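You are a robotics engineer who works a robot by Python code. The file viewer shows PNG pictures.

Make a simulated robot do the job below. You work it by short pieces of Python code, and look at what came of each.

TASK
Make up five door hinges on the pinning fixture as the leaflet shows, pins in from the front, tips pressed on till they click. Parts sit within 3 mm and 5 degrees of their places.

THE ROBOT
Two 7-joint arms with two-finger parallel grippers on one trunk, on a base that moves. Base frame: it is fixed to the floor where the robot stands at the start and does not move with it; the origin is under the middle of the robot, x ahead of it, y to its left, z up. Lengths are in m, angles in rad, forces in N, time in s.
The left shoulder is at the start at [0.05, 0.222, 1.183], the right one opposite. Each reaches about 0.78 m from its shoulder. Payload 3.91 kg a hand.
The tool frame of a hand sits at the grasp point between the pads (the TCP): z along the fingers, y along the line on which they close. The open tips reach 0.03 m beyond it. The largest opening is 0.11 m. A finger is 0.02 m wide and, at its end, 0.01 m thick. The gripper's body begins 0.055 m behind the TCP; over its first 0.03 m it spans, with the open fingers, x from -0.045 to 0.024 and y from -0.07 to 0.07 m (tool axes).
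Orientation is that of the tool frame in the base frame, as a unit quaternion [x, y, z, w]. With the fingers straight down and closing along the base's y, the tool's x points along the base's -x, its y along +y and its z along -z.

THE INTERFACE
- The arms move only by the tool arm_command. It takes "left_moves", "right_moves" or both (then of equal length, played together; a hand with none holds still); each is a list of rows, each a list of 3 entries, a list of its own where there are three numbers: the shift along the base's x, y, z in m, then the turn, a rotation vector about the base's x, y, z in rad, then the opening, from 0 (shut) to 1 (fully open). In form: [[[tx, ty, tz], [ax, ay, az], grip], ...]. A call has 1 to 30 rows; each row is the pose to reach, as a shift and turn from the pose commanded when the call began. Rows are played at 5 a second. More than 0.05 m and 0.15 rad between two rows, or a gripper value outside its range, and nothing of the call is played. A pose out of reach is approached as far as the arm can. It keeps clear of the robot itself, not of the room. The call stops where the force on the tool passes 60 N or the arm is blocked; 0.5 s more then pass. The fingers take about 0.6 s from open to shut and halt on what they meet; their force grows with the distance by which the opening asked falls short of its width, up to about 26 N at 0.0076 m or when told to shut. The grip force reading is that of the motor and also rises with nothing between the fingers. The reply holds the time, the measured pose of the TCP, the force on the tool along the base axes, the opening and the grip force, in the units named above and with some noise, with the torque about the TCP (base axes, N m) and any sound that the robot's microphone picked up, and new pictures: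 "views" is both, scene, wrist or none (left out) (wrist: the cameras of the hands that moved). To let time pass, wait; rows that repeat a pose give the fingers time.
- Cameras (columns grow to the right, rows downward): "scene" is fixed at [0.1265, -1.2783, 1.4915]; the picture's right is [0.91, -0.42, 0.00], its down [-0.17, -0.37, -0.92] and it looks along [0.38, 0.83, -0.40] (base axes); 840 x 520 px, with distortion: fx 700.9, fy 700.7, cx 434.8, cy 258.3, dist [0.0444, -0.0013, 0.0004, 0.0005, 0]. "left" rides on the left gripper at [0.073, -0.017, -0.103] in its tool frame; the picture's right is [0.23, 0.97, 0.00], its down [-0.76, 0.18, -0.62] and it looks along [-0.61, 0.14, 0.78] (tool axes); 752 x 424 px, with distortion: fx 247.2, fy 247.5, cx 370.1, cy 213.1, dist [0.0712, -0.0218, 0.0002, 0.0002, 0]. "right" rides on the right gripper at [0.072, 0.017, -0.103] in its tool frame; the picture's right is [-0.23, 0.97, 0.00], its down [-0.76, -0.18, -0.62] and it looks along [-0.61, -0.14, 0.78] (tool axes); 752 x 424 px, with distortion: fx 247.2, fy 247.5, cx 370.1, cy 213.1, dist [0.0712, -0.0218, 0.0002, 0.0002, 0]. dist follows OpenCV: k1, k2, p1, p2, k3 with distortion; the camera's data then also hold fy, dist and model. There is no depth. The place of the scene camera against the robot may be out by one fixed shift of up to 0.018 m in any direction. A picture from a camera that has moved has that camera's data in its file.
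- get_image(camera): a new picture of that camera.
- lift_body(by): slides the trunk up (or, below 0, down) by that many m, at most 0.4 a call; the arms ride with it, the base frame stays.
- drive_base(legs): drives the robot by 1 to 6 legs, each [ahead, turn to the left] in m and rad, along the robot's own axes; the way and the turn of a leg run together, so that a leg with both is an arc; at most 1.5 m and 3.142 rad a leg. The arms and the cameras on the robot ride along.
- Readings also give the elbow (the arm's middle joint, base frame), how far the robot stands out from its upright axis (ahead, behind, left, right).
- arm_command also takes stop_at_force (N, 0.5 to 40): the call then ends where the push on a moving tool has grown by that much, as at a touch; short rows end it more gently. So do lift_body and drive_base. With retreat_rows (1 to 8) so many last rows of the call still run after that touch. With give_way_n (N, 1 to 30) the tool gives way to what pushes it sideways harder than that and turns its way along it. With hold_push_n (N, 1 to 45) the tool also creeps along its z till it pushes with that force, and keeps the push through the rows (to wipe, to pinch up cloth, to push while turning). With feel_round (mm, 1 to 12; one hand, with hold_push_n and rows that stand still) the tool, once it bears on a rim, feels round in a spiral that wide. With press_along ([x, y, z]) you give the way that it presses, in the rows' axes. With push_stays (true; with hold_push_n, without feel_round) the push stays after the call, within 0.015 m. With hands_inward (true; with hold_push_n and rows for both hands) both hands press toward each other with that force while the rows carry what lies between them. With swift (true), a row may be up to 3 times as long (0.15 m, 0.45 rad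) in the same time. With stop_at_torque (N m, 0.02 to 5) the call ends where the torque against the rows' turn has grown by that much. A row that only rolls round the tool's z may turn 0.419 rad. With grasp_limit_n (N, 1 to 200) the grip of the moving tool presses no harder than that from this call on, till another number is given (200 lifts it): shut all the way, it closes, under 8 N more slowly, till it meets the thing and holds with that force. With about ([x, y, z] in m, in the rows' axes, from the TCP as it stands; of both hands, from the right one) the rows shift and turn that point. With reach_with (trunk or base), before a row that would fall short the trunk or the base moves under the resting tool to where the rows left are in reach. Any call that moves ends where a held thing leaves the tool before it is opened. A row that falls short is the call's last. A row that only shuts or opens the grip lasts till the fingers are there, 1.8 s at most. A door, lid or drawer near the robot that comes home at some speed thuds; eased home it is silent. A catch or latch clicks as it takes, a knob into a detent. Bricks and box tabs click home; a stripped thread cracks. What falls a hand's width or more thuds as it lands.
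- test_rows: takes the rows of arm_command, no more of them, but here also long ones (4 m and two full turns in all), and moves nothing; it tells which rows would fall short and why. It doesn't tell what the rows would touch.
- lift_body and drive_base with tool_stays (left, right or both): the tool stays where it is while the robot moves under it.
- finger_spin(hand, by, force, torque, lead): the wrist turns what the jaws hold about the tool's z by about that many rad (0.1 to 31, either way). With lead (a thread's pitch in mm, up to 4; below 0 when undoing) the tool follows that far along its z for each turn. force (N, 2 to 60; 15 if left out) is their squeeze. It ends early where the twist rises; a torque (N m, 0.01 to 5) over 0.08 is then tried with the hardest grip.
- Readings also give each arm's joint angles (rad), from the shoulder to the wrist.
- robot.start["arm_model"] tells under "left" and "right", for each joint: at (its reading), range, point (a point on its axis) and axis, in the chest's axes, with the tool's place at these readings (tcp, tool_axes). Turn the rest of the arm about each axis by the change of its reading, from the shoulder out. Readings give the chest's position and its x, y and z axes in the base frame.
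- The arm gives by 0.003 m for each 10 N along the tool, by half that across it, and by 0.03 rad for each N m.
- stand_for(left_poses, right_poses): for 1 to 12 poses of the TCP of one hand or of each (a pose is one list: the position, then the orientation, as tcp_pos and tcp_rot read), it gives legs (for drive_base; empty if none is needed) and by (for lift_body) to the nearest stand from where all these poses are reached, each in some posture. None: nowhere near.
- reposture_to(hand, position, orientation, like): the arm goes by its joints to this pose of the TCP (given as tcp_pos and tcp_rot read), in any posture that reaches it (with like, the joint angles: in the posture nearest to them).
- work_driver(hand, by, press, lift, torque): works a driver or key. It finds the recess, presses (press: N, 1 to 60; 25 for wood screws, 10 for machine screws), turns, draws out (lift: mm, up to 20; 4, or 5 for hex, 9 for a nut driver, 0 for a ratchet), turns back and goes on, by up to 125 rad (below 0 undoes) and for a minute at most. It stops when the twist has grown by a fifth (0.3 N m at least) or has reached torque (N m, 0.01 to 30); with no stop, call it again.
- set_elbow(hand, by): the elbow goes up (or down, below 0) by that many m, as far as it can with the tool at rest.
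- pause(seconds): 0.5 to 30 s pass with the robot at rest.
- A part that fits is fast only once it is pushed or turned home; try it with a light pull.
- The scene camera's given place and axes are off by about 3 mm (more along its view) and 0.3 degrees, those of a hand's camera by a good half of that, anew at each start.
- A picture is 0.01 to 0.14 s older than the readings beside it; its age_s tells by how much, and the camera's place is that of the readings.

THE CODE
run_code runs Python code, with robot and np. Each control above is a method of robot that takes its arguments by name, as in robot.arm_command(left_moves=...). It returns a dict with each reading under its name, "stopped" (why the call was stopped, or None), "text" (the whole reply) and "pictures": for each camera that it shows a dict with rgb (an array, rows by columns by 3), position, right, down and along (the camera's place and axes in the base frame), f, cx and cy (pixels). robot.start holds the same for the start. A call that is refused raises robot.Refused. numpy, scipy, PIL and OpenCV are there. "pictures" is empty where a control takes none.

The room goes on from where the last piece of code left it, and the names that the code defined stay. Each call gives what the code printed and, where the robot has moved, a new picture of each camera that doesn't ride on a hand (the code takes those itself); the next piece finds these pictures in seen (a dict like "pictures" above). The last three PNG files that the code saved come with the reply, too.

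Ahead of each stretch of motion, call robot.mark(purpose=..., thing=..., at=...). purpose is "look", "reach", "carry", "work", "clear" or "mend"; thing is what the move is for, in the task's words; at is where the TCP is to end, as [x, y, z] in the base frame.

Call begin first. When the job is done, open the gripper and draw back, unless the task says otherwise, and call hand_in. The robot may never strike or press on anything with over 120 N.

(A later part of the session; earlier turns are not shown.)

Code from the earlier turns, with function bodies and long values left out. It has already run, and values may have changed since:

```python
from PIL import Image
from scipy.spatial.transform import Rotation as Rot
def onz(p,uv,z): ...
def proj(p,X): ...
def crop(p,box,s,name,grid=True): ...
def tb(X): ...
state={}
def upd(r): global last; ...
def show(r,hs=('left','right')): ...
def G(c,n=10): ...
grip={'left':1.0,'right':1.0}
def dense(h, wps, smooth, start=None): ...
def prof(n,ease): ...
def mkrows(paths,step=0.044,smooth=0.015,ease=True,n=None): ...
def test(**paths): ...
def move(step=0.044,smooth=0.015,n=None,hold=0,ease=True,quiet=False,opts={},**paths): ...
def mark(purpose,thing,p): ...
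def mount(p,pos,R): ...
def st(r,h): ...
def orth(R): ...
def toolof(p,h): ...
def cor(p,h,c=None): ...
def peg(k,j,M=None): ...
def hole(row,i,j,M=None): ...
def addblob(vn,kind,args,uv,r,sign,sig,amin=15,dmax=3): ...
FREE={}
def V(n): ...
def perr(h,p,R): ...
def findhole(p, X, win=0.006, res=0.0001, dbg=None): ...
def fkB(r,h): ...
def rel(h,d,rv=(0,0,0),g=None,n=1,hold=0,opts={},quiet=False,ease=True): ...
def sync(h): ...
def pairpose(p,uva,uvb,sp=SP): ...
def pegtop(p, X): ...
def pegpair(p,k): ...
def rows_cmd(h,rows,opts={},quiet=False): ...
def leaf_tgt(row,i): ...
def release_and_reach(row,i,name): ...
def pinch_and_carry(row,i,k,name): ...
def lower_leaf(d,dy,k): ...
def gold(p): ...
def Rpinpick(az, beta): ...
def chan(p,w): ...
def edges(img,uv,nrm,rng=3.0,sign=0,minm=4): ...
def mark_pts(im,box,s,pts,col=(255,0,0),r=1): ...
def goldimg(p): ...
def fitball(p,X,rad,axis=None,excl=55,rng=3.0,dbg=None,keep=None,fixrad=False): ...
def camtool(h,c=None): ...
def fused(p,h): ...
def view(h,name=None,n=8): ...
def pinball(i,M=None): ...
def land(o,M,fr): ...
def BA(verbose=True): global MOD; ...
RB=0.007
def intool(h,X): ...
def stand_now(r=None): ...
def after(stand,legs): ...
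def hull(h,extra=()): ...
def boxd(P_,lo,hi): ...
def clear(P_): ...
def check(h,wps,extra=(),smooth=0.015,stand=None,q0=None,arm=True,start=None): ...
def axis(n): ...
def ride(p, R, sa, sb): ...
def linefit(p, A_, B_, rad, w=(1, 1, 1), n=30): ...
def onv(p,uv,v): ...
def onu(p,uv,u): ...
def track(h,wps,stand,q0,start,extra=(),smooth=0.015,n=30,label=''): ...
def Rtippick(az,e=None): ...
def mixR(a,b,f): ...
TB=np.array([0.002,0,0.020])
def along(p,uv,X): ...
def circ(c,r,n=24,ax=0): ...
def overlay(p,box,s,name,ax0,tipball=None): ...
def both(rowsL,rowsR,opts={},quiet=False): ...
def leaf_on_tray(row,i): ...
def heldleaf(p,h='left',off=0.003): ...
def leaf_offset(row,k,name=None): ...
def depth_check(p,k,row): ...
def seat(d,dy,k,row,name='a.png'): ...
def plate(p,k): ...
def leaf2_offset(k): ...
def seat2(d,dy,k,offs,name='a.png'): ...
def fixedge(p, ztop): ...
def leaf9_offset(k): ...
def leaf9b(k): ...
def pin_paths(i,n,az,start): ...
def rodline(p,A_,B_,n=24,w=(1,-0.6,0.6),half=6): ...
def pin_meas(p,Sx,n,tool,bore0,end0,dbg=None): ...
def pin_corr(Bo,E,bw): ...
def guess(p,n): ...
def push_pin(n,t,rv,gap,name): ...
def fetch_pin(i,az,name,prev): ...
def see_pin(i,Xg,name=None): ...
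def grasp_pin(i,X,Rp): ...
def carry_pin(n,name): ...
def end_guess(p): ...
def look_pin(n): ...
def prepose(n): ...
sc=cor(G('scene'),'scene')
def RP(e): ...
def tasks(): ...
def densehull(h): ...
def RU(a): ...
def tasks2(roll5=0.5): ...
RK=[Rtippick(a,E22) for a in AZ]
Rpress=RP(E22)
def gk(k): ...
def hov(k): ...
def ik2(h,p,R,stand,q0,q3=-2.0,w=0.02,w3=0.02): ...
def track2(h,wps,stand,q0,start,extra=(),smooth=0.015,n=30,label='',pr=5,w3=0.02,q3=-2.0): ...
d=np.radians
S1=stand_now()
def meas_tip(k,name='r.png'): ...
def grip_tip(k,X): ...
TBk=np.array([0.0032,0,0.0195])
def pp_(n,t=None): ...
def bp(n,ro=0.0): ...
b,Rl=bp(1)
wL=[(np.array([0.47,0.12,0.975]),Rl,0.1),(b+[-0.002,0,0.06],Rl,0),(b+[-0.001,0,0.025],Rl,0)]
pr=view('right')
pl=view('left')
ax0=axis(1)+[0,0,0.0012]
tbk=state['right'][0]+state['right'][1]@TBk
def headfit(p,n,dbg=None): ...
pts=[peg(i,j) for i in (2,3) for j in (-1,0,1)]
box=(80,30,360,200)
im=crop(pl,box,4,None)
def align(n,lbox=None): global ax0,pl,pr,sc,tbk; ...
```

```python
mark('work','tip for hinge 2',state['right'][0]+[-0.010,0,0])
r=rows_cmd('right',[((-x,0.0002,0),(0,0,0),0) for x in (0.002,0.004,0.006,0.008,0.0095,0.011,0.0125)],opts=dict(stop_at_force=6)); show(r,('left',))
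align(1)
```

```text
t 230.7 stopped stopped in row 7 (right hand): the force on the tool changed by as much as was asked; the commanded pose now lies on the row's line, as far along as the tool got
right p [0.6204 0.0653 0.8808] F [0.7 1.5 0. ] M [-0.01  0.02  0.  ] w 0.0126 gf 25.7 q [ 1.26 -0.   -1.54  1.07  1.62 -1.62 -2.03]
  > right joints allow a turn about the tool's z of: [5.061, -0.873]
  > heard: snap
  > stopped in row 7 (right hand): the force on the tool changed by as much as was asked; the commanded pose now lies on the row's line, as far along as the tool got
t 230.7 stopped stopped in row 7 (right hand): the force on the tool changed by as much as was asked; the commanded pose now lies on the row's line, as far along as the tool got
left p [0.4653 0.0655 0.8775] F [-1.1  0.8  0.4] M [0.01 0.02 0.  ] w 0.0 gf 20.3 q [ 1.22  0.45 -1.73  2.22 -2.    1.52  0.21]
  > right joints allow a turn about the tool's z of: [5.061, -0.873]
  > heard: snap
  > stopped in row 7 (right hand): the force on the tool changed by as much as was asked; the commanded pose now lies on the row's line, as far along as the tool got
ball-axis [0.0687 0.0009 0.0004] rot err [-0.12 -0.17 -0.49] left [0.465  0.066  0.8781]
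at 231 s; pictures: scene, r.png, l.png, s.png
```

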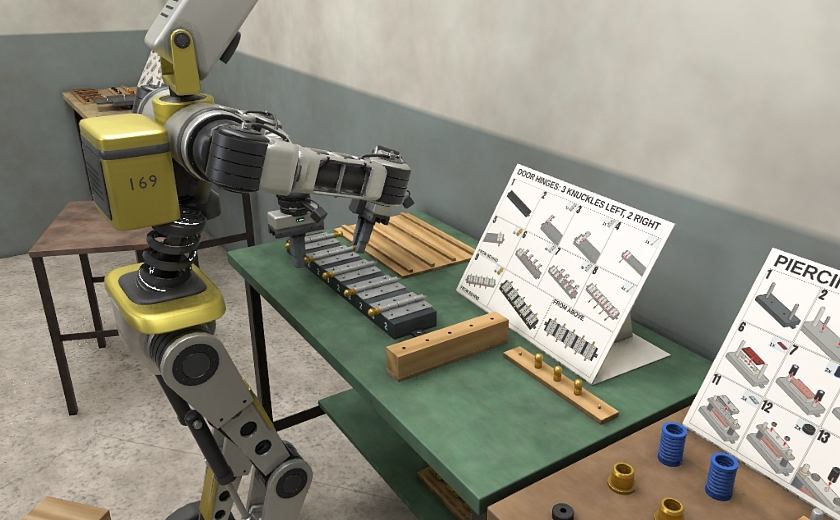

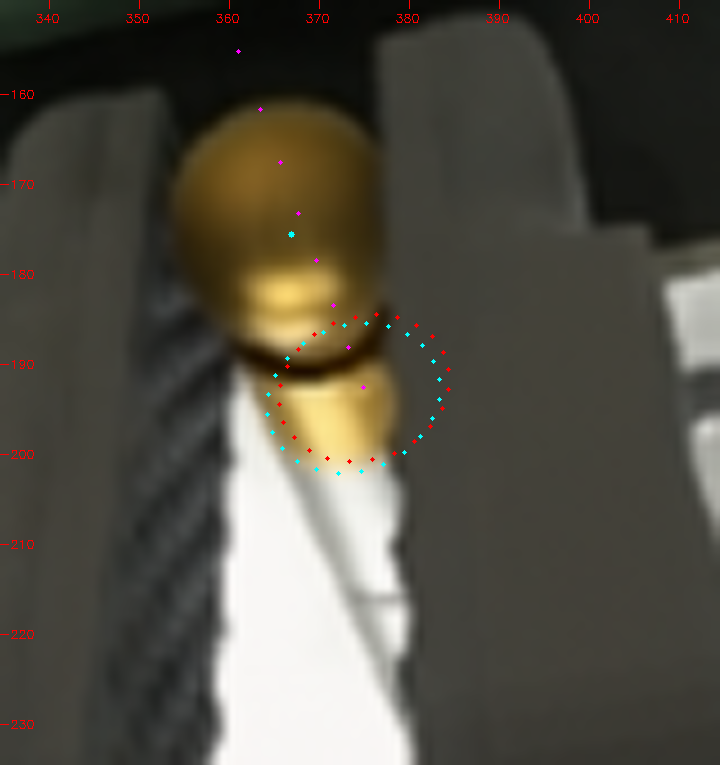

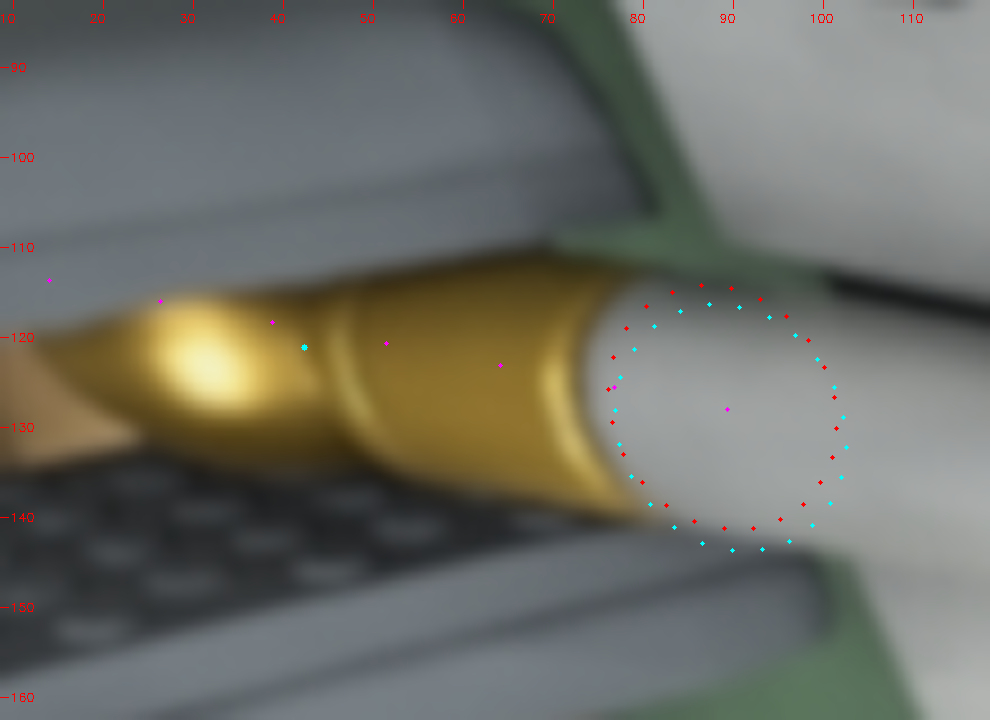

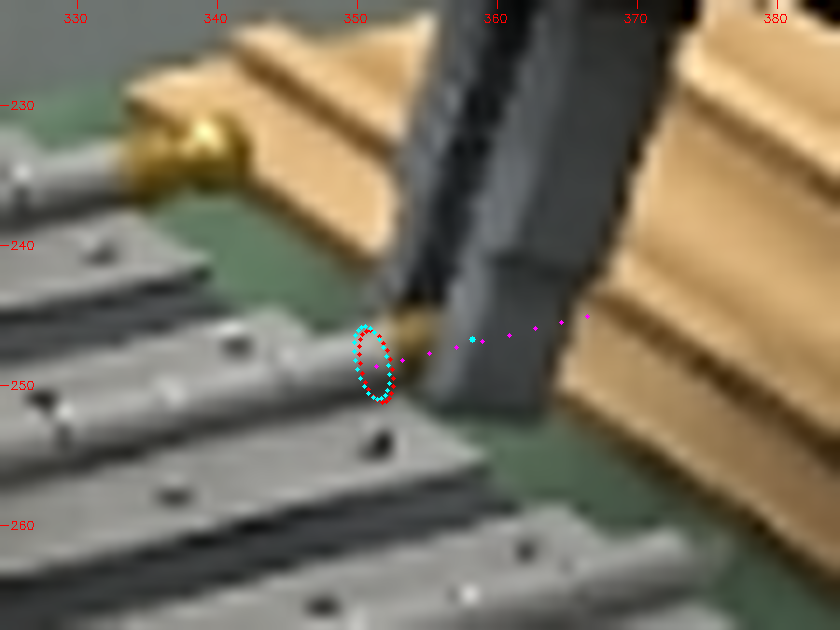

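```python
def pull(n):
    p0=state['right'][0].copy()
    mark('work','tip for hinge %d'%(n+1),p0+[0.001,0,0])
    r=rows_cmd('right',[((x,0,0),(0,0,0),0) for x in (0.002,0.0035,0.005,0.005,0.005)]); sync('right'); print('moved',(state['right'][0]-p0).round(4))
    pl=view('left'); c=np.round(proj(pl,ax0+[0.06,0,0])[0]).astype(int); x0=max(c[0]-55,0); y0=max(c[1]-40,0)
    crop(pl,(x0,y0,x0+110,y0+80),9,'l.png')
pull(1)
```

```text
t 231.7 stopped None
right p [0.6216 0.0654 0.8791] F [-6.1  0.1 -2. ] M [-0.04  0.08  0.02] w 0.0126 gf 25.9 q [ 1.26 -0.02 -1.54  1.03  1.63 -1.63 -2.06]
  > right joints allow a turn about the tool's z of: [5.061, -0.873]
moved [ 0.0009  0.0007 -0.0012]
at 232 s; pictures: scene, l.png
```

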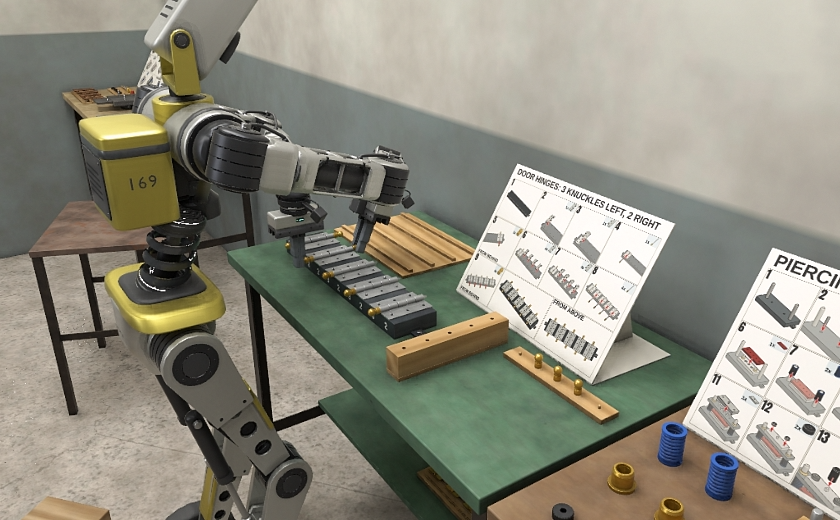

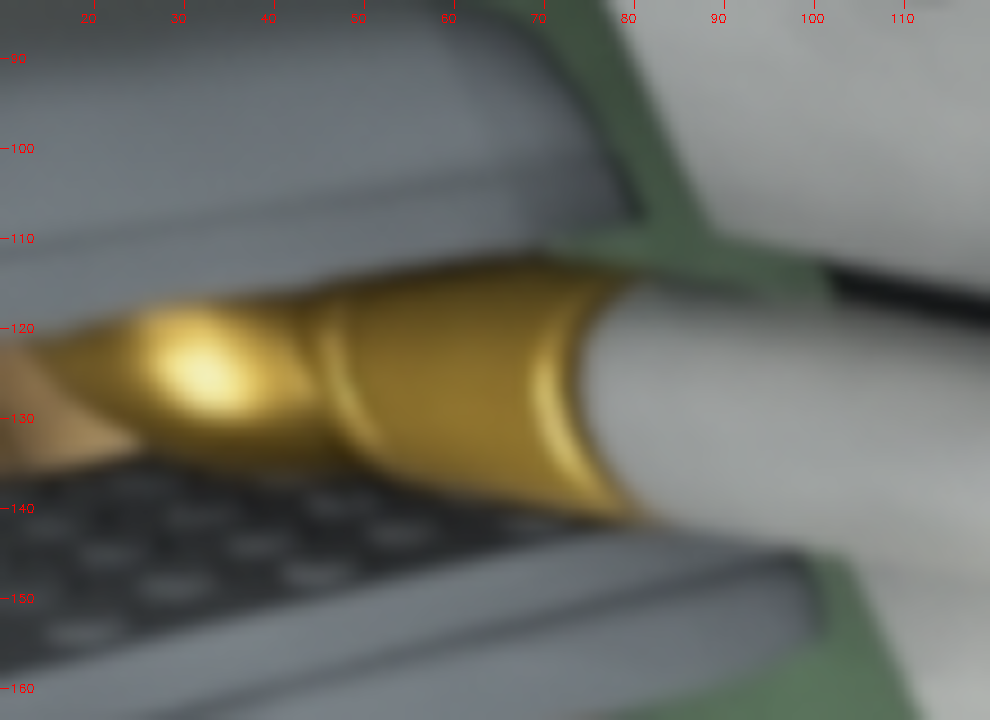

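```python
def release(n):
    mark('clear','tip for hinge %d'%(n+1),state['right'][0])
    grip['right']=0.22
    both([[-0.004,0,0]],[[-0.003,0,0]]); sync('right'); sync('left')
release(1)
def body(h,p,R,pts):
    # points with radii: hand hull, forearm, upper arm
    A=[(x,0.0) for x in p+densehull(h)@R.T]
    A+=[(pts[3]+f*(pts[5]-pts[3]),0.06) for f in np.linspace(0,1,8)]+[(pts[1]+f*(pts[3]-pts[1]),0.065) for f in np.linspace(0.4,1,4)]
    return np.array([a for a,_ in A]),np.array([r for _,r in A])
def mutual(wL,wR,smooth=0.02,n=24,sL=None,sR=None,qL=None,qR=None):
    D={'left':dense('left',wL,smooth,sL),'right':dense('right',wR,smooth,sR)}; q={'left':np.array(last['left_joint angles'] if qL is None else qL),'right':np.array(last['right_joint angles'] if qR is None else qR)}; out=[]
    for f in np.linspace(0,1,n):
        B={}
        for h in D:
            s,P_,Rr,_=D[h]; i=min(np.searchsorted(s,f*s[-1]),len(s)-1); R=Rr[i].as_matrix()
            q[h],e,pts=ik2(h,P_[i],R,S1,q[h],q3=-1.7 if h=='left' else -1.8); B[h]=body(h,P_[i],R,pts)
        dd=np.linalg.norm(B['left'][0][:,None]-B['right'][0][None],axis=2)-B['left'][1][:,None]-B['right'][1][None]
        out.append(dd.min())
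    print('mutual',np.round(out,2))
def midpath(k,n):
    vh=axis(n)[1]
    return [(np.array([0.615,-0.47-0.02*(k-1),0.945]),Rtippick(d(-20 if k==1 else -30),d(22))),(np.array([0.625,-0.37,0.985]),Rtippick(d(-32),d(55))),(np.array([0.635,(vh-0.37)/2,0.985]),mixR(Rtippick(d(-32),d(55)),Rpress,0.7))]
p0=state['right'][0]
wR=[(p0+[0.008,-0.003,0.05],Rpress,0.22)]+[(p,R,0.22) for p,R in midpath(1,1)[::-1]]+[(hov(1)+[-0.003,0,0.02],RK[1],0.22),(hov(1),RK[1],0.22)]
track2('right',wR,S1,last['right_joint angles'],state['right'],smooth=0.02,n=50,label='out',q3=-1.8)
mutual([(state['left'][0]+[0,0,0.001],None,0)],wR)
test(right=wR)
```

```text
t 232.6 stopped None
left p [0.4608 0.0663 0.8782] F [-0.1 -0.1  0.2] M [-0.02  0.    0.01] w 0.0 gf 20.6 q [ 1.22  0.44 -1.73  2.23 -2.    1.53  0.22]
right p [0.6224 0.0654 0.8804] F [-0.7  0.8  0.4] M [ 0.02 -0.01 -0.04] w 0.0238 gf 0.2 q [ 1.26 -0.02 -1.54  1.04  1.63 -1.63 -2.05]
  > left joints allow a turn about the tool's z of: [3.316, -2.967]
  > right joints allow a turn about the tool's z of: [5.061, -0.873]
     [0.623 0.066 0.88 ] [ 1.3  -0.02 -1.61  1.04  1.7  -1.59 -2.06] elb [ 0.55 -0.18  1.11]
     [0.631 0.029 0.939] [ 1.53  0.13 -1.75  1.26  1.89 -1.53 -1.99] elb [ 0.56 -0.22  1.17]
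     [ 0.633 -0.054  0.96 ] [ 1.64  0.41 -1.8   1.57  1.84 -1.47 -1.9 ] elb [ 0.55 -0.3   1.2 ]
     [ 0.635 -0.137  0.981] [ 1.71  0.68 -1.81  1.78  1.73 -1.48 -1.88] elb [ 0.51 -0.38  1.22]
     [ 0.632 -0.21   0.985] [ 1.73  0.93 -1.82  1.99  1.5  -1.47 -1.79] elb [ 0.46 -0.43  1.21]
     [ 0.629 -0.281  0.985] [ 1.71  1.18 -1.82  2.15  1.21 -1.45 -1.71] elb [ 0.4  -0.48  1.2 ]
     [ 0.626 -0.352  0.985] [ 1.65  1.42 -1.82  2.24  0.91 -1.36 -1.67] elb [ 0.34 -0.5   1.19]
     [ 0.622 -0.402  0.972] [ 1.5   1.61 -1.84  2.28  0.52 -1.13 -1.62] elb [ 0.28 -0.51  1.18]
     [ 0.618 -0.444  0.955] [ 1.29  1.72 -1.87  2.22 -0.02 -0.87 -1.36] elb [ 0.25 -0.51  1.19]
     [ 0.608 -0.489  0.927] [ 1.08  1.75 -1.89  2.01 -0.71 -0.65 -0.82] elb [ 0.24 -0.51  1.2 ]
     [ 0.601 -0.517  0.88 ] [ 0.89  1.66 -1.87  1.75 -1.25 -0.62 -0.29] elb [ 0.26 -0.51  1.19]
out len 0.81 {'block': 0.024, 'fixture': 0.005, 'table': 0.027, 'arm-block': 0.053} err 0.0001 jump 0.17 min|q6| 0.58
mutual [0.07 0.08 0.09 0.09 0.1  0.11 0.12 0.14 0.15 0.16 0.18 0.19 0.21 0.23 0.24 0.25 0.26 0.27 0.28 0.29 0.3  0.33 0.33 0.33]
20 rows: every row is in reach
at 233 s; pictures: scene
```

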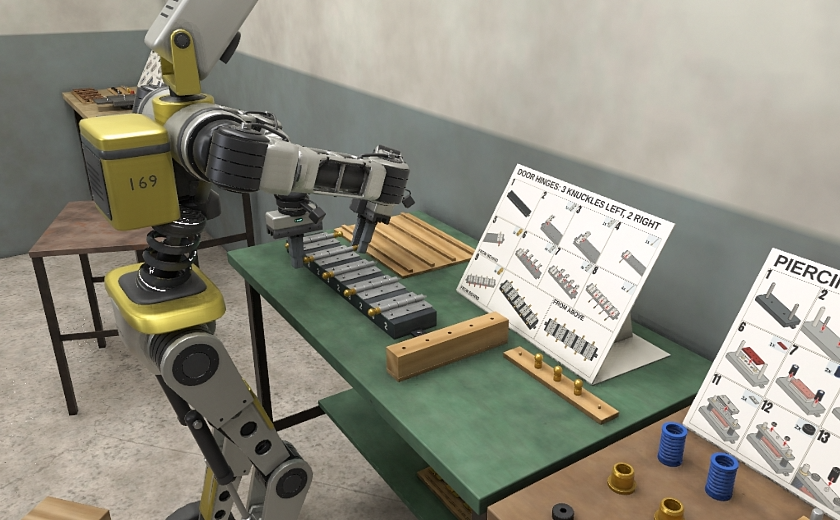

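```python
for k in (1,2,3): FREE['tip%d'%k]=FREE['tip%d'%k]+[0.001,0.001,0]
def outpath(k,n):
    p0=state['right'][0]
    return [(p0+[0.006,0,0.058],Rpress,0.22)]+[(p,R,0.22) for p,R in midpath(k,n)[::-1]]+[(hov(k)+[-0.003,0,0.02],RK[k],0.22),(hov(k),RK[k],0.22)]
wR=outpath(1,1)
print(np.array([tb(np.array(r[0])) for r in mkrows({'right':wR},0.044,0.02)['right_moves'][:4]]).round(4))
mark('reach','tip for hinge 3',gk(1))
move(right=wR,smooth=0.02); sync('right'); X=meas_tip(1)
```

```text
[[ 0.0025 -0.0004  0.024 ]
 [ 0.0061 -0.0156  0.0582]
 [ 0.0076 -0.0576  0.0703]
 [ 0.0088 -0.1005  0.0795]]
t 237.7 stopped None
right p [ 0.6014 -0.5165  0.8801] F [ 0.5 -0.1  0.8] M [-0.01 -0.01  0.  ] w 0.0238 gf 0.1 q [ 1.09  1.69 -2.04  1.77 -1.25 -0.59 -0.32]
  > right joints allow a turn about the tool's z of: [3.316, -2.618]
tip 1 [ 0.654  -0.5221  0.849 ] res 0.11 dist by size 0.17619801910360702 0.183773640431728 in tool [-0.0097  0.001   0.0602]
at 238 s; pictures: scene, r.png
```

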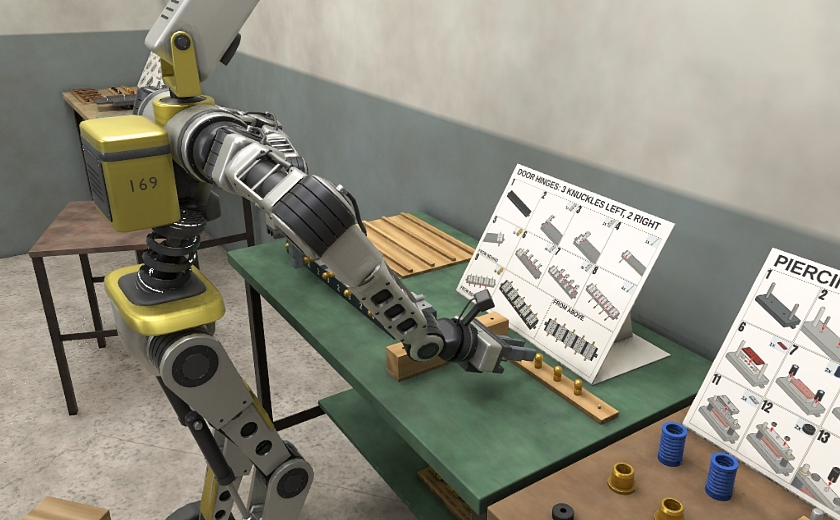

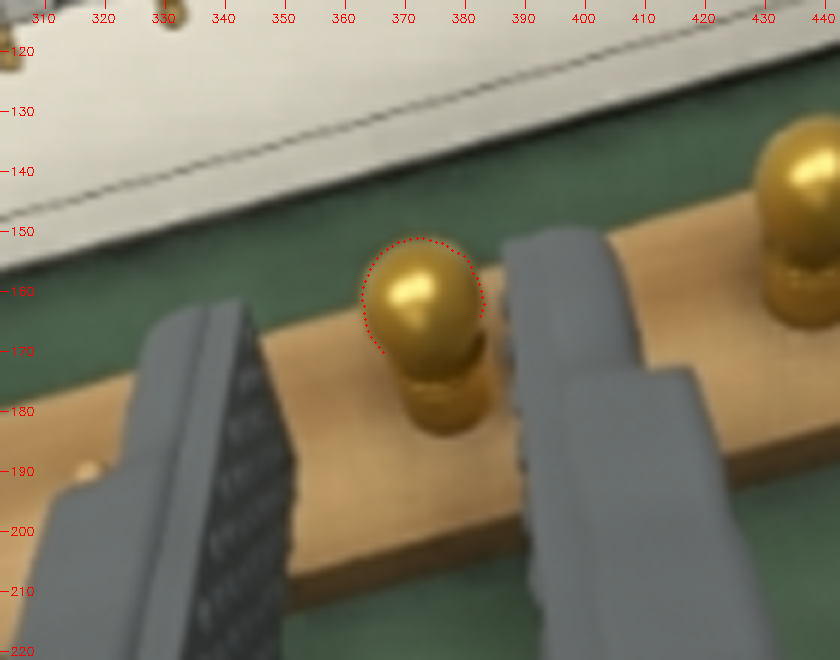

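```python
def take_tip(k,X):
    global TBk
    FREE['tip%d'%k]=np.array([X[0]-0.0004,X[1],0.849])
    mark('reach','tip for hinge %d'%(k+2),gk(k))
    move(right=[(gk(k),RK[k],0.22)],step=0.02); sync('right')
    X=meas_tip(k,'r0.png'); t=intool('right',X)
    if abs(t[1])>0.0025 or abs(t[0]-TB[0])>0.003 or abs(t[2]-TB[2])>0.004: print('off, not closing'); return
    grip_tip(k,X); X2=meas_tip(k); t2=intool('right',X2)
    TBk=np.array([(t[0]+t2[0])/2,0,(t[2]+t2[2])/2]); print('TBk',TBk)
take_tip(1,X)
```

```text
t 239.0 stopped None
right p [ 0.6342 -0.5202  0.8537] F [-0.5  0.2 -0.1] M [-0.01  0.01 -0.04] w 0.0238 gf 0.1 q [ 1.05  1.52 -2.03  1.6  -1.24 -0.62 -0.24]
  > right joints allow a turn about the tool's z of: [3.142, -2.793]
tip 1 [ 0.6528 -0.5214  0.849 ] res 0.17 dist by size 0.1340450074339504 0.1419706366975417 in tool [ 0.0022 -0.0004  0.0188]
t 240.3 stopped None
right p [ 0.6344 -0.5202  0.8535] F [-0.8  0.2  0.2] M [-0.01  0.03 -0.01] w 0.0127 gf 26.3 q [ 1.05  1.52 -2.03  1.6  -1.23 -0.62 -0.25]
  > right joints allow a turn about the tool's z of: [3.142, -2.793]
tip 1 [ 0.6539 -0.5216  0.849 ] res 0.23 dist by size 0.1396891692692589 0.14241427024985953 in tool [ 0.0029 -0.0004  0.0197]
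TBk [0.0026 0.     0.0192]
at 240 s; pictures: scene, r0.png, r.png
```

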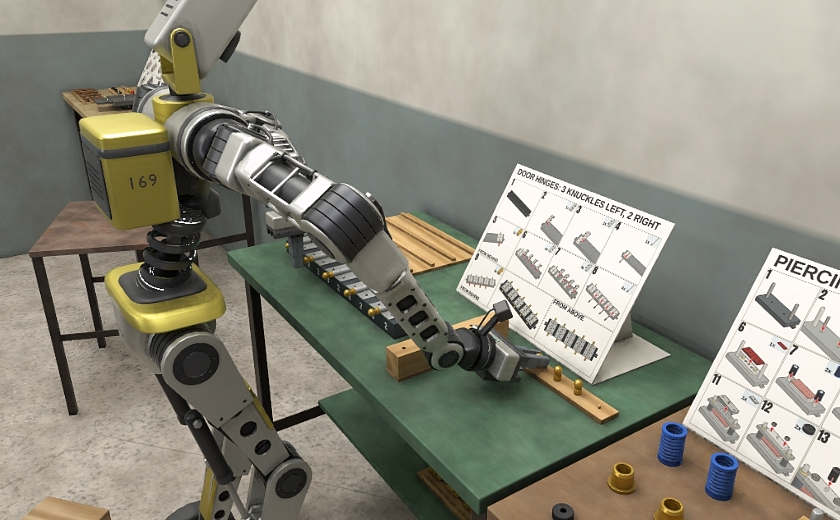

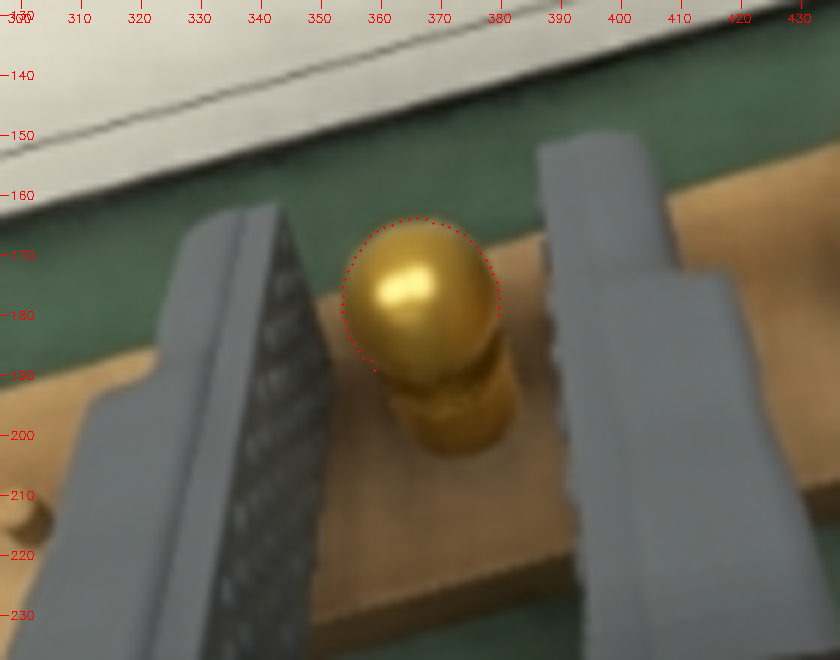

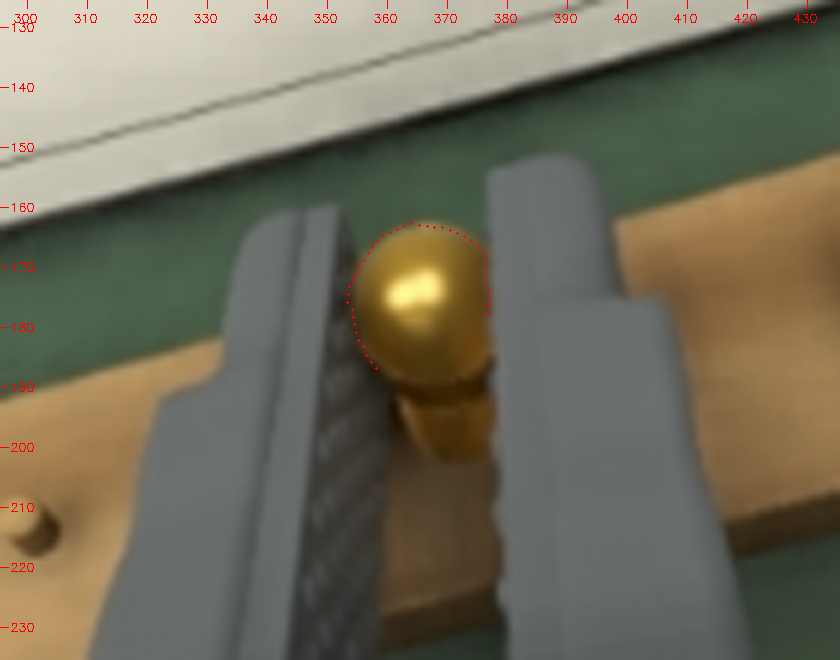

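```python
def lift_plan(k,ro=0.0):
    global wL,wR,b,Rl
    n=k+1
    mark('carry','tip for hinge %d'%(n+1),state['right'][0]+[0,0,0.032])
    rel('right',[0,0,0.032],n=3,opts=dict(stop_at_force=12)); sync('right'); sync('left')
    plan_in(k,ro)
def plan_in(k,ro=0.0):
    global wL,wR,b,Rl
    n=k+1
    wR=[(p,R,0) for p,R in midpath(k,n)]+[(pp_(n)+[0.006,-0.004,0.06],Rpress,0),(pp_(n)+[0.002,0,0.022],Rpress,0)]
    b,Rl=bp(n,ro); l0=state['left'][0]
    wL=[((l0+b)/2+[-0.008,0,0.002],mixR(state['left'][1],Rl,0.5),0),(b+[-0.0015,0,0],Rl,0)]
    track2('right',wR,S1,last['right_joint angles'],state['right'],smooth=0.02,n=40,label='in',q3=-1.8,pr=0)
    track2('left',wL,S1,last['left_joint angles'],state['left'],smooth=0.02,n=10,label='left',q3=-1.7,pr=9)
    mutual(wL,wR); test(left=wL,right=wR)
lift_plan(1)
```

```text
t 242.1 stopped None
right p [ 0.6349 -0.5213  0.886 ] F [-0.2  0.   0.7] M [-0.01  0.01  0.  ] w 0.0127 gf 26.2 q [ 1.09  1.62 -1.97  1.7  -1.2  -0.52 -0.33]
  > right joints allow a turn about the tool's z of: [3.316, -2.618]
in len 0.73 {'leaflet': 0.053, 'block': 0.03, 'fixture': 0.025, 'table': 0.044, 'arm-block': 0.059} err 0.0001 jump 0.22 min|q6| 0.52
     [0.461 0.066 0.878] [ 1.21  0.44 -1.73  2.23 -2.01  1.53  0.21] elb [0.51 0.35 1.09]
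     [ 0.458 -0.035  0.879] [ 1.18  0.08 -1.69  1.97 -1.99  1.59  0.31] elb [0.53 0.25 1.07]
left len 0.1 {'fixture': 0.013, 'table': 0.026} err 0.0 jump 0.04 min|q6| 1.53
mutual [0.32 0.32 0.32 0.29 0.27 0.26 0.25 0.24 0.22 0.21 0.2  0.2  0.19 0.17 0.16 0.15 0.14 0.13 0.12 0.12 0.1  0.1  0.1  0.09]
19 rows: every row is in reach
at 242 s; pictures: scene
```

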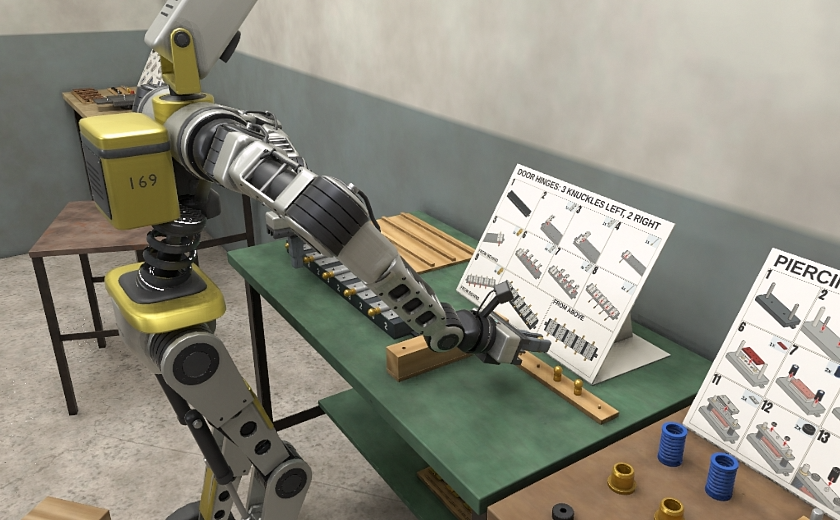

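```python
def swing_in(n):
    wR[-1]=(pp_(n)+[0.0015,0.001,0],Rpress,0)
    mark('carry','tip for hinge %d'%(n+1),wR[-1][0])
    move(left=wL,right=wR,smooth=0.02)
    align(n)
swing_in(2)
```

```text
t 246.4 stopped None
left p [ 0.4583 -0.036   0.8794] F [-0.5  1.4 -0.8] M [-0.01 -0.01  0.05] w 0.0 gf 20.1 q [ 1.19  0.08 -1.7   1.97 -1.98  1.58  0.31]
right p [ 0.6378 -0.0341  0.8797] F [-1.2  0.3 -0.4] M [ 0.01 -0.06 -0.02] w 0.0127 gf 26.3 q [ 1.24  0.29 -1.51  1.28  1.61 -1.65 -2.12]
  > left joints allow a turn about the tool's z of: [3.316, -2.967]
  > right joints allow a turn about the tool's z of: [5.061, -0.873]
ball-axis [0.0857 0.0009 0.0001] rot err [ 0.22 -0.21 -0.15] left [ 0.4583 -0.0357  0.8792]
at 246 s; pictures: scene, r.png, l.png, s.png
```

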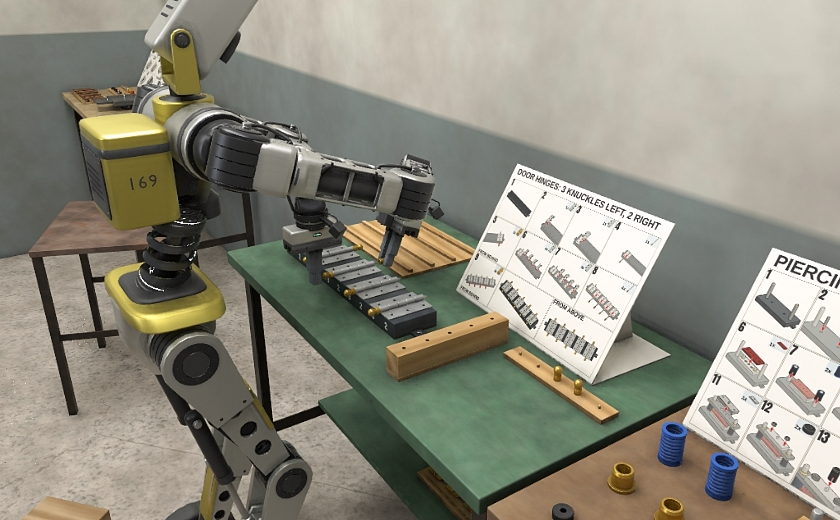

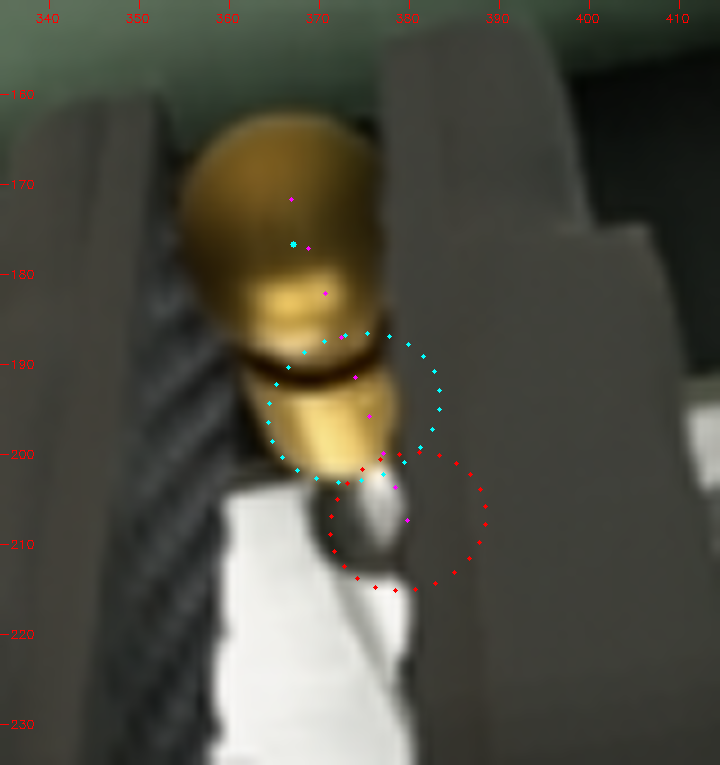

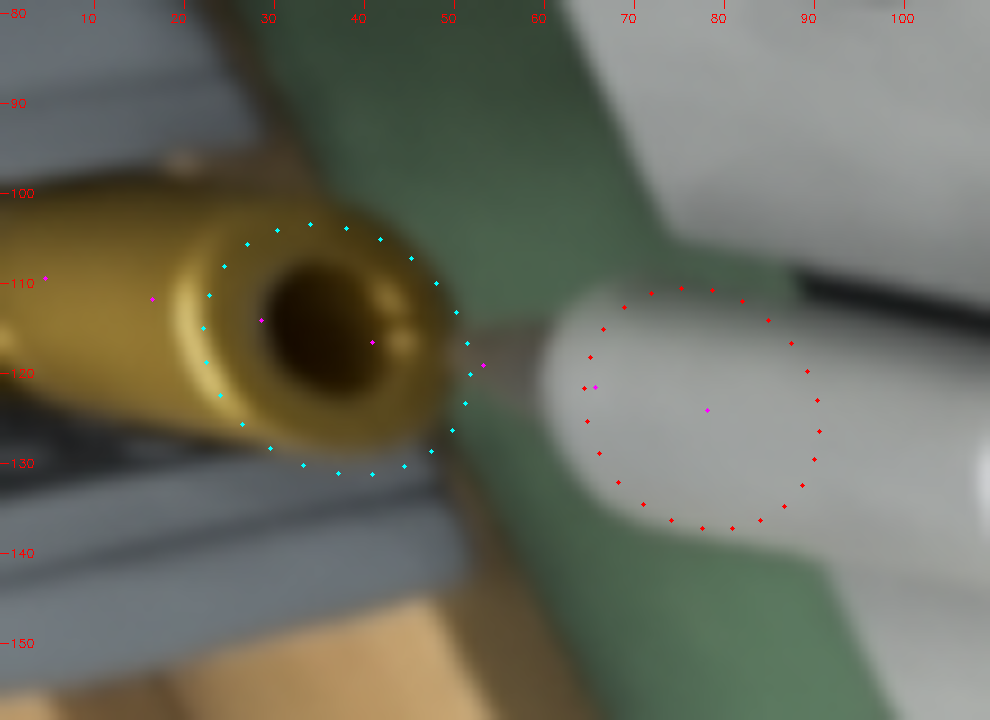

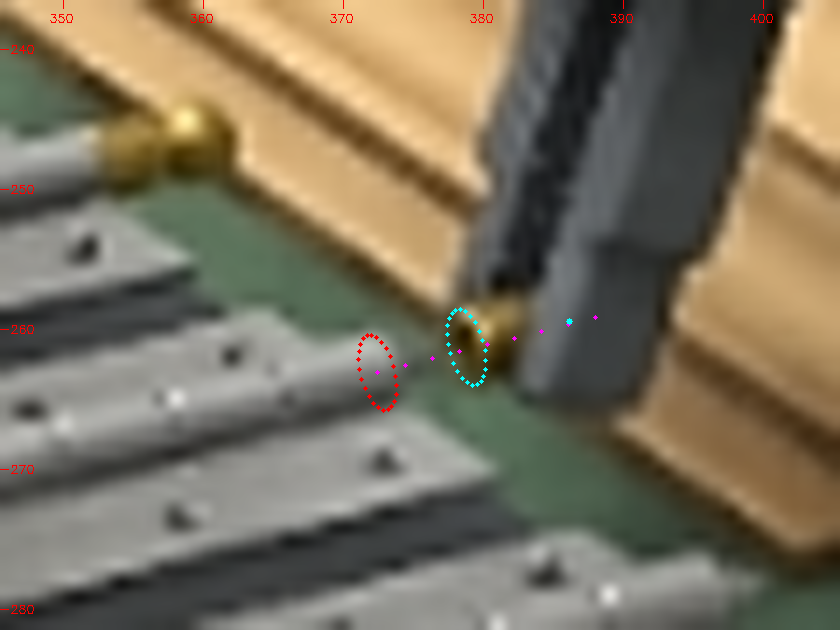

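```python
def close_in(n,dv=0,dz=0):
    lu=0.4660-state['left'][0][0]; ru=(ax0[0]+0.0765)-tbk[0]
    mark('work','tip for hinge %d'%(n+1),pp_(n)+[-0.016,0,0])
    both([[lu*f,0,0] for f in (0.35,0.65,0.87,1)],[[ru*f,dv,dz] for f in (0.25,0.5,0.75,1)],opts=dict(stop_at_force=3))
    align(n)
close_in(2)
```

```text
t 247.5 stopped None
left p [ 0.4655 -0.0354  0.8777] F [-0.8 -0.5 -0.2] M [-0.02  0.02 -0.02] w 0.0 gf 20.4 q [ 1.19  0.09 -1.69  1.95 -1.97  1.57  0.29]
right p [ 0.6294 -0.035   0.8798] F [-0.1  0.5  0.6] M [ 0.01 -0.04 -0.01] w 0.0127 gf 25.9 q [ 1.24  0.3  -1.51  1.33  1.6  -1.64 -2.09]
  > left joints allow a turn about the tool's z of: [3.316, -2.967]
  > right joints allow a turn about the tool's z of: [5.061, -0.873]
ball-axis [0.077  0.0005 0.    ] rot err [ 0.23 -0.34 -0.17] left [ 0.4651 -0.0358  0.8782]
at 247 s; pictures: scene, r.png, l.png, s.png
```

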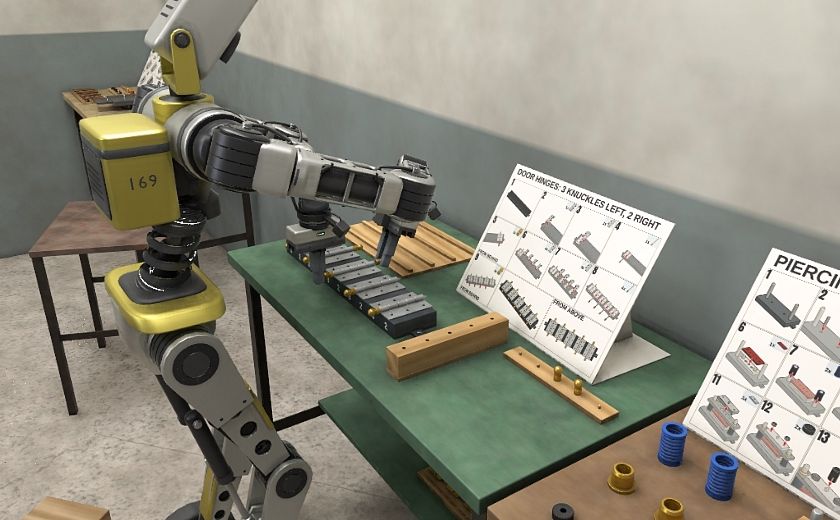

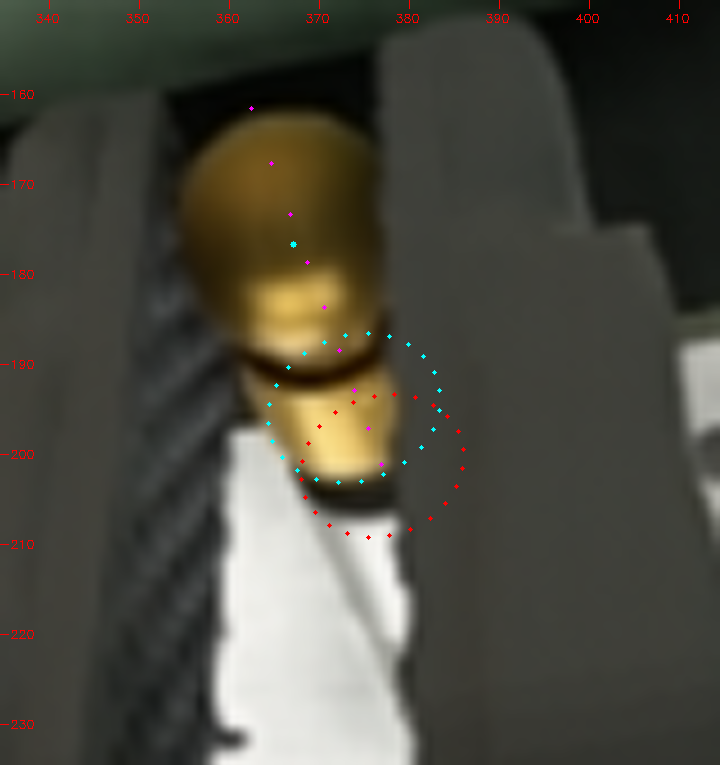

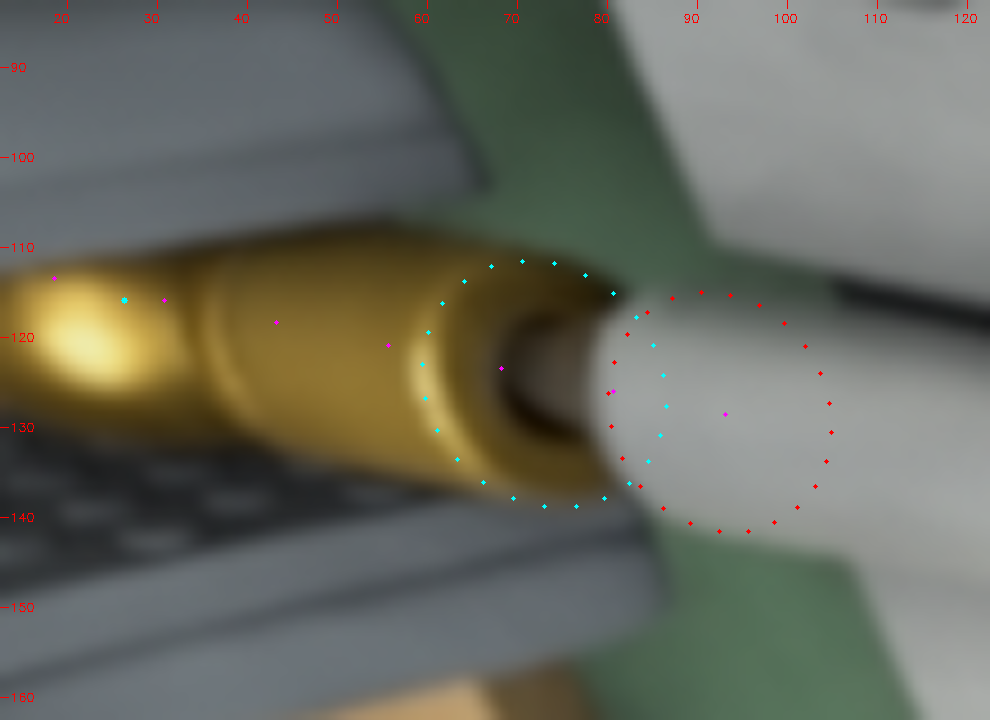

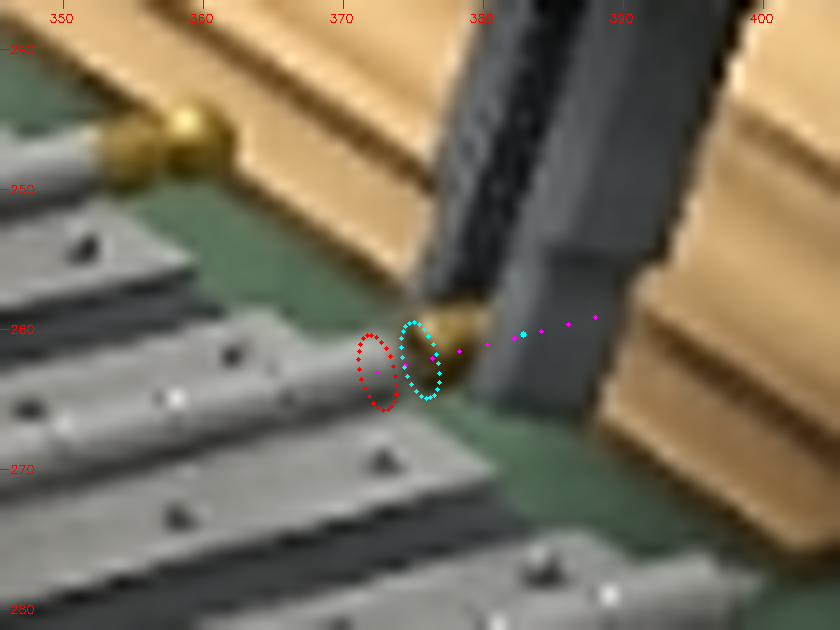

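```python
def press(n):
    mark('work','tip for hinge %d'%(n+1),state['right'][0]+[-0.008,0,0])
    r=rows_cmd('right',[((-x,0,0),(0,0,0),0) for x in (0.002,0.004,0.006,0.0075,0.009,0.0105,0.012)],opts=dict(stop_at_force=6))
    print('left F',tb(np.array(r['left_wrist_force'])).round(1)); sync('right'); sync('left')
    ok='snap' in r['text']
    if ok: pull(n)
    else: align(n)
    return ok
press(2)
```

```text
t 249.5 stopped stopped in row 7 (right hand): the force on the tool changed by as much as was asked; the commanded pose now lies on the row's line, as far along as the tool got
right p [ 0.6204 -0.0349  0.8796] F [-0.2 -0.5 -0.4] M [ 0.03  0.   -0.02] w 0.0127 gf 25.8 q [ 1.23  0.32 -1.51  1.38  1.6  -1.64 -2.06]
  > right joints allow a turn about the tool's z of: [5.061, -0.873]
  > heard: snap
  > stopped in row 7 (right hand): the force on the tool changed by as much as was asked; the commanded pose now lies on the row's line, as far along as the tool got
left F [-2.3 -0.5 -0.5]
t 250.5 stopped None
right p [ 0.6229 -0.0333  0.8797] F [-6.2 -1.   1.1] M [-0.02  0.07  0.06] w 0.0127 gf 25.6 q [ 1.23  0.3  -1.51  1.34  1.61 -1.65 -2.08]
  > right joints allow a turn about the tool's z of: [5.061, -0.873]
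moved [ 0.0021  0.0011 -0.0004]
at 251 s; pictures: scene, l.png
```

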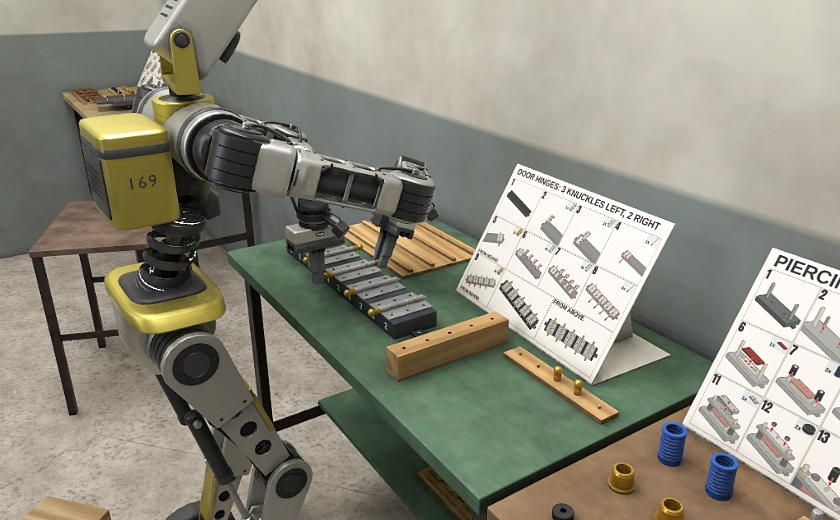

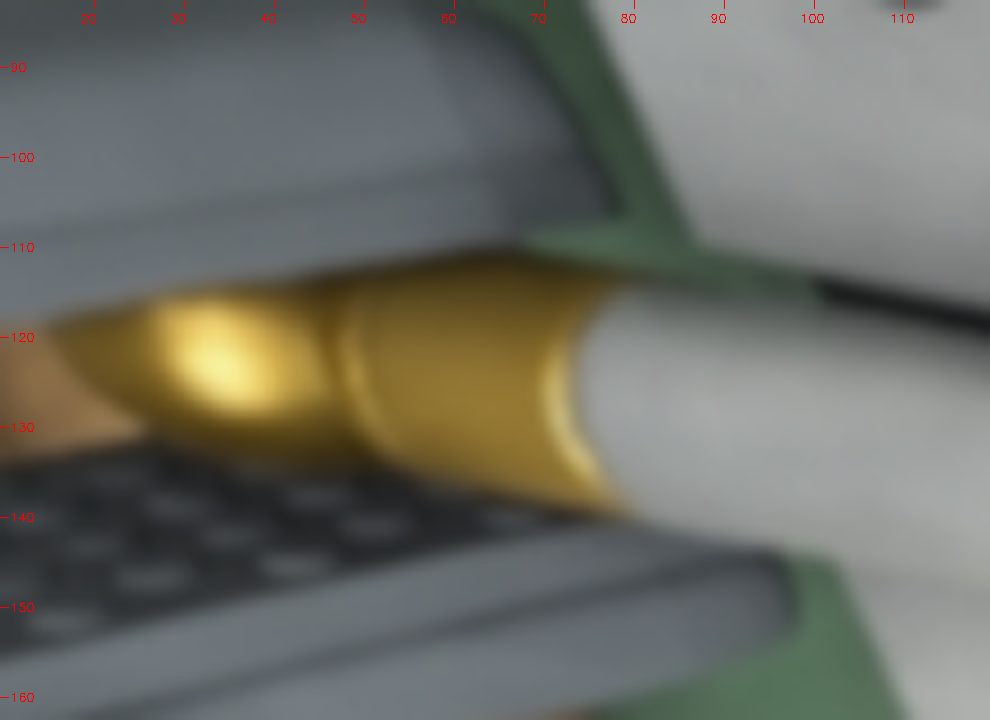

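```python
release(2)
wR=outpath(2,2)
track2('right',wR,S1,last['right_joint angles'],state['right'],smooth=0.02,n=50,label='out',q3=-1.8,pr=10)
mutual([(state['left'][0]+[0,0,0.001],None,0)],wR); test(right=wR)
```

```text
t 251.3 stopped None
left p [ 0.4592 -0.0365  0.8785] F [-0.4 -0.4 -0.1] M [0.   0.01 0.  ] w 0.0 gf 20.4 q [ 1.19  0.08 -1.7   1.96 -1.97  1.57  0.3 ]
right p [ 0.6229 -0.0352  0.8789] F [0.4 0.5 0.2] M [-0.06 -0.04  0.04] w 0.024 gf 0.0 q [ 1.23  0.31 -1.51  1.36  1.6  -1.64 -2.07]
  > left joints allow a turn about the tool's z of: [3.316, -2.967]
  > right joints allow a turn about the tool's z of: [5.061, -0.873]
     [ 0.623 -0.035  0.879] [ 1.29  0.32 -1.59  1.36  1.66 -1.59 -2.08] elb [ 0.54 -0.28  1.11]
     [ 0.632 -0.132  0.965] [ 1.65  0.64 -1.8   1.69  1.79 -1.51 -2.  ] elb [ 0.52 -0.37  1.2 ]
     [ 0.632 -0.257  0.985] [ 1.73  1.08 -1.81  2.02  1.43 -1.47 -1.87] elb [ 0.43 -0.46  1.21]
     [ 0.626 -0.359  0.985] [ 1.64  1.44 -1.81  2.24  0.9  -1.35 -1.68] elb [ 0.33 -0.5   1.19]
     [ 0.618 -0.459  0.955] [ 1.29  1.68 -1.85  2.2   0.03 -1.   -1.32] elb [ 0.26 -0.51  1.19]
     [ 0.607 -0.548  0.88 ] [ 0.92  1.62 -1.85  1.79 -0.68 -0.78 -0.65] elb [ 0.28 -0.51  1.18]
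out len 0.75 {'block': 0.034, 'fixture': 0.006, 'table': 0.025, 'arm-block': 0.037} err 0.0 jump 0.11 min|q6| 0.78
mutual [0.08 0.08 0.08 0.08 0.09 0.1  0.11 0.12 0.12 0.13 0.13 0.14 0.15 0.15 0.15 0.15 0.16 0.17 0.18 0.18 0.19 0.21 0.24 0.23]
19 rows: every row is in reach
at 251 s; pictures: scene
```

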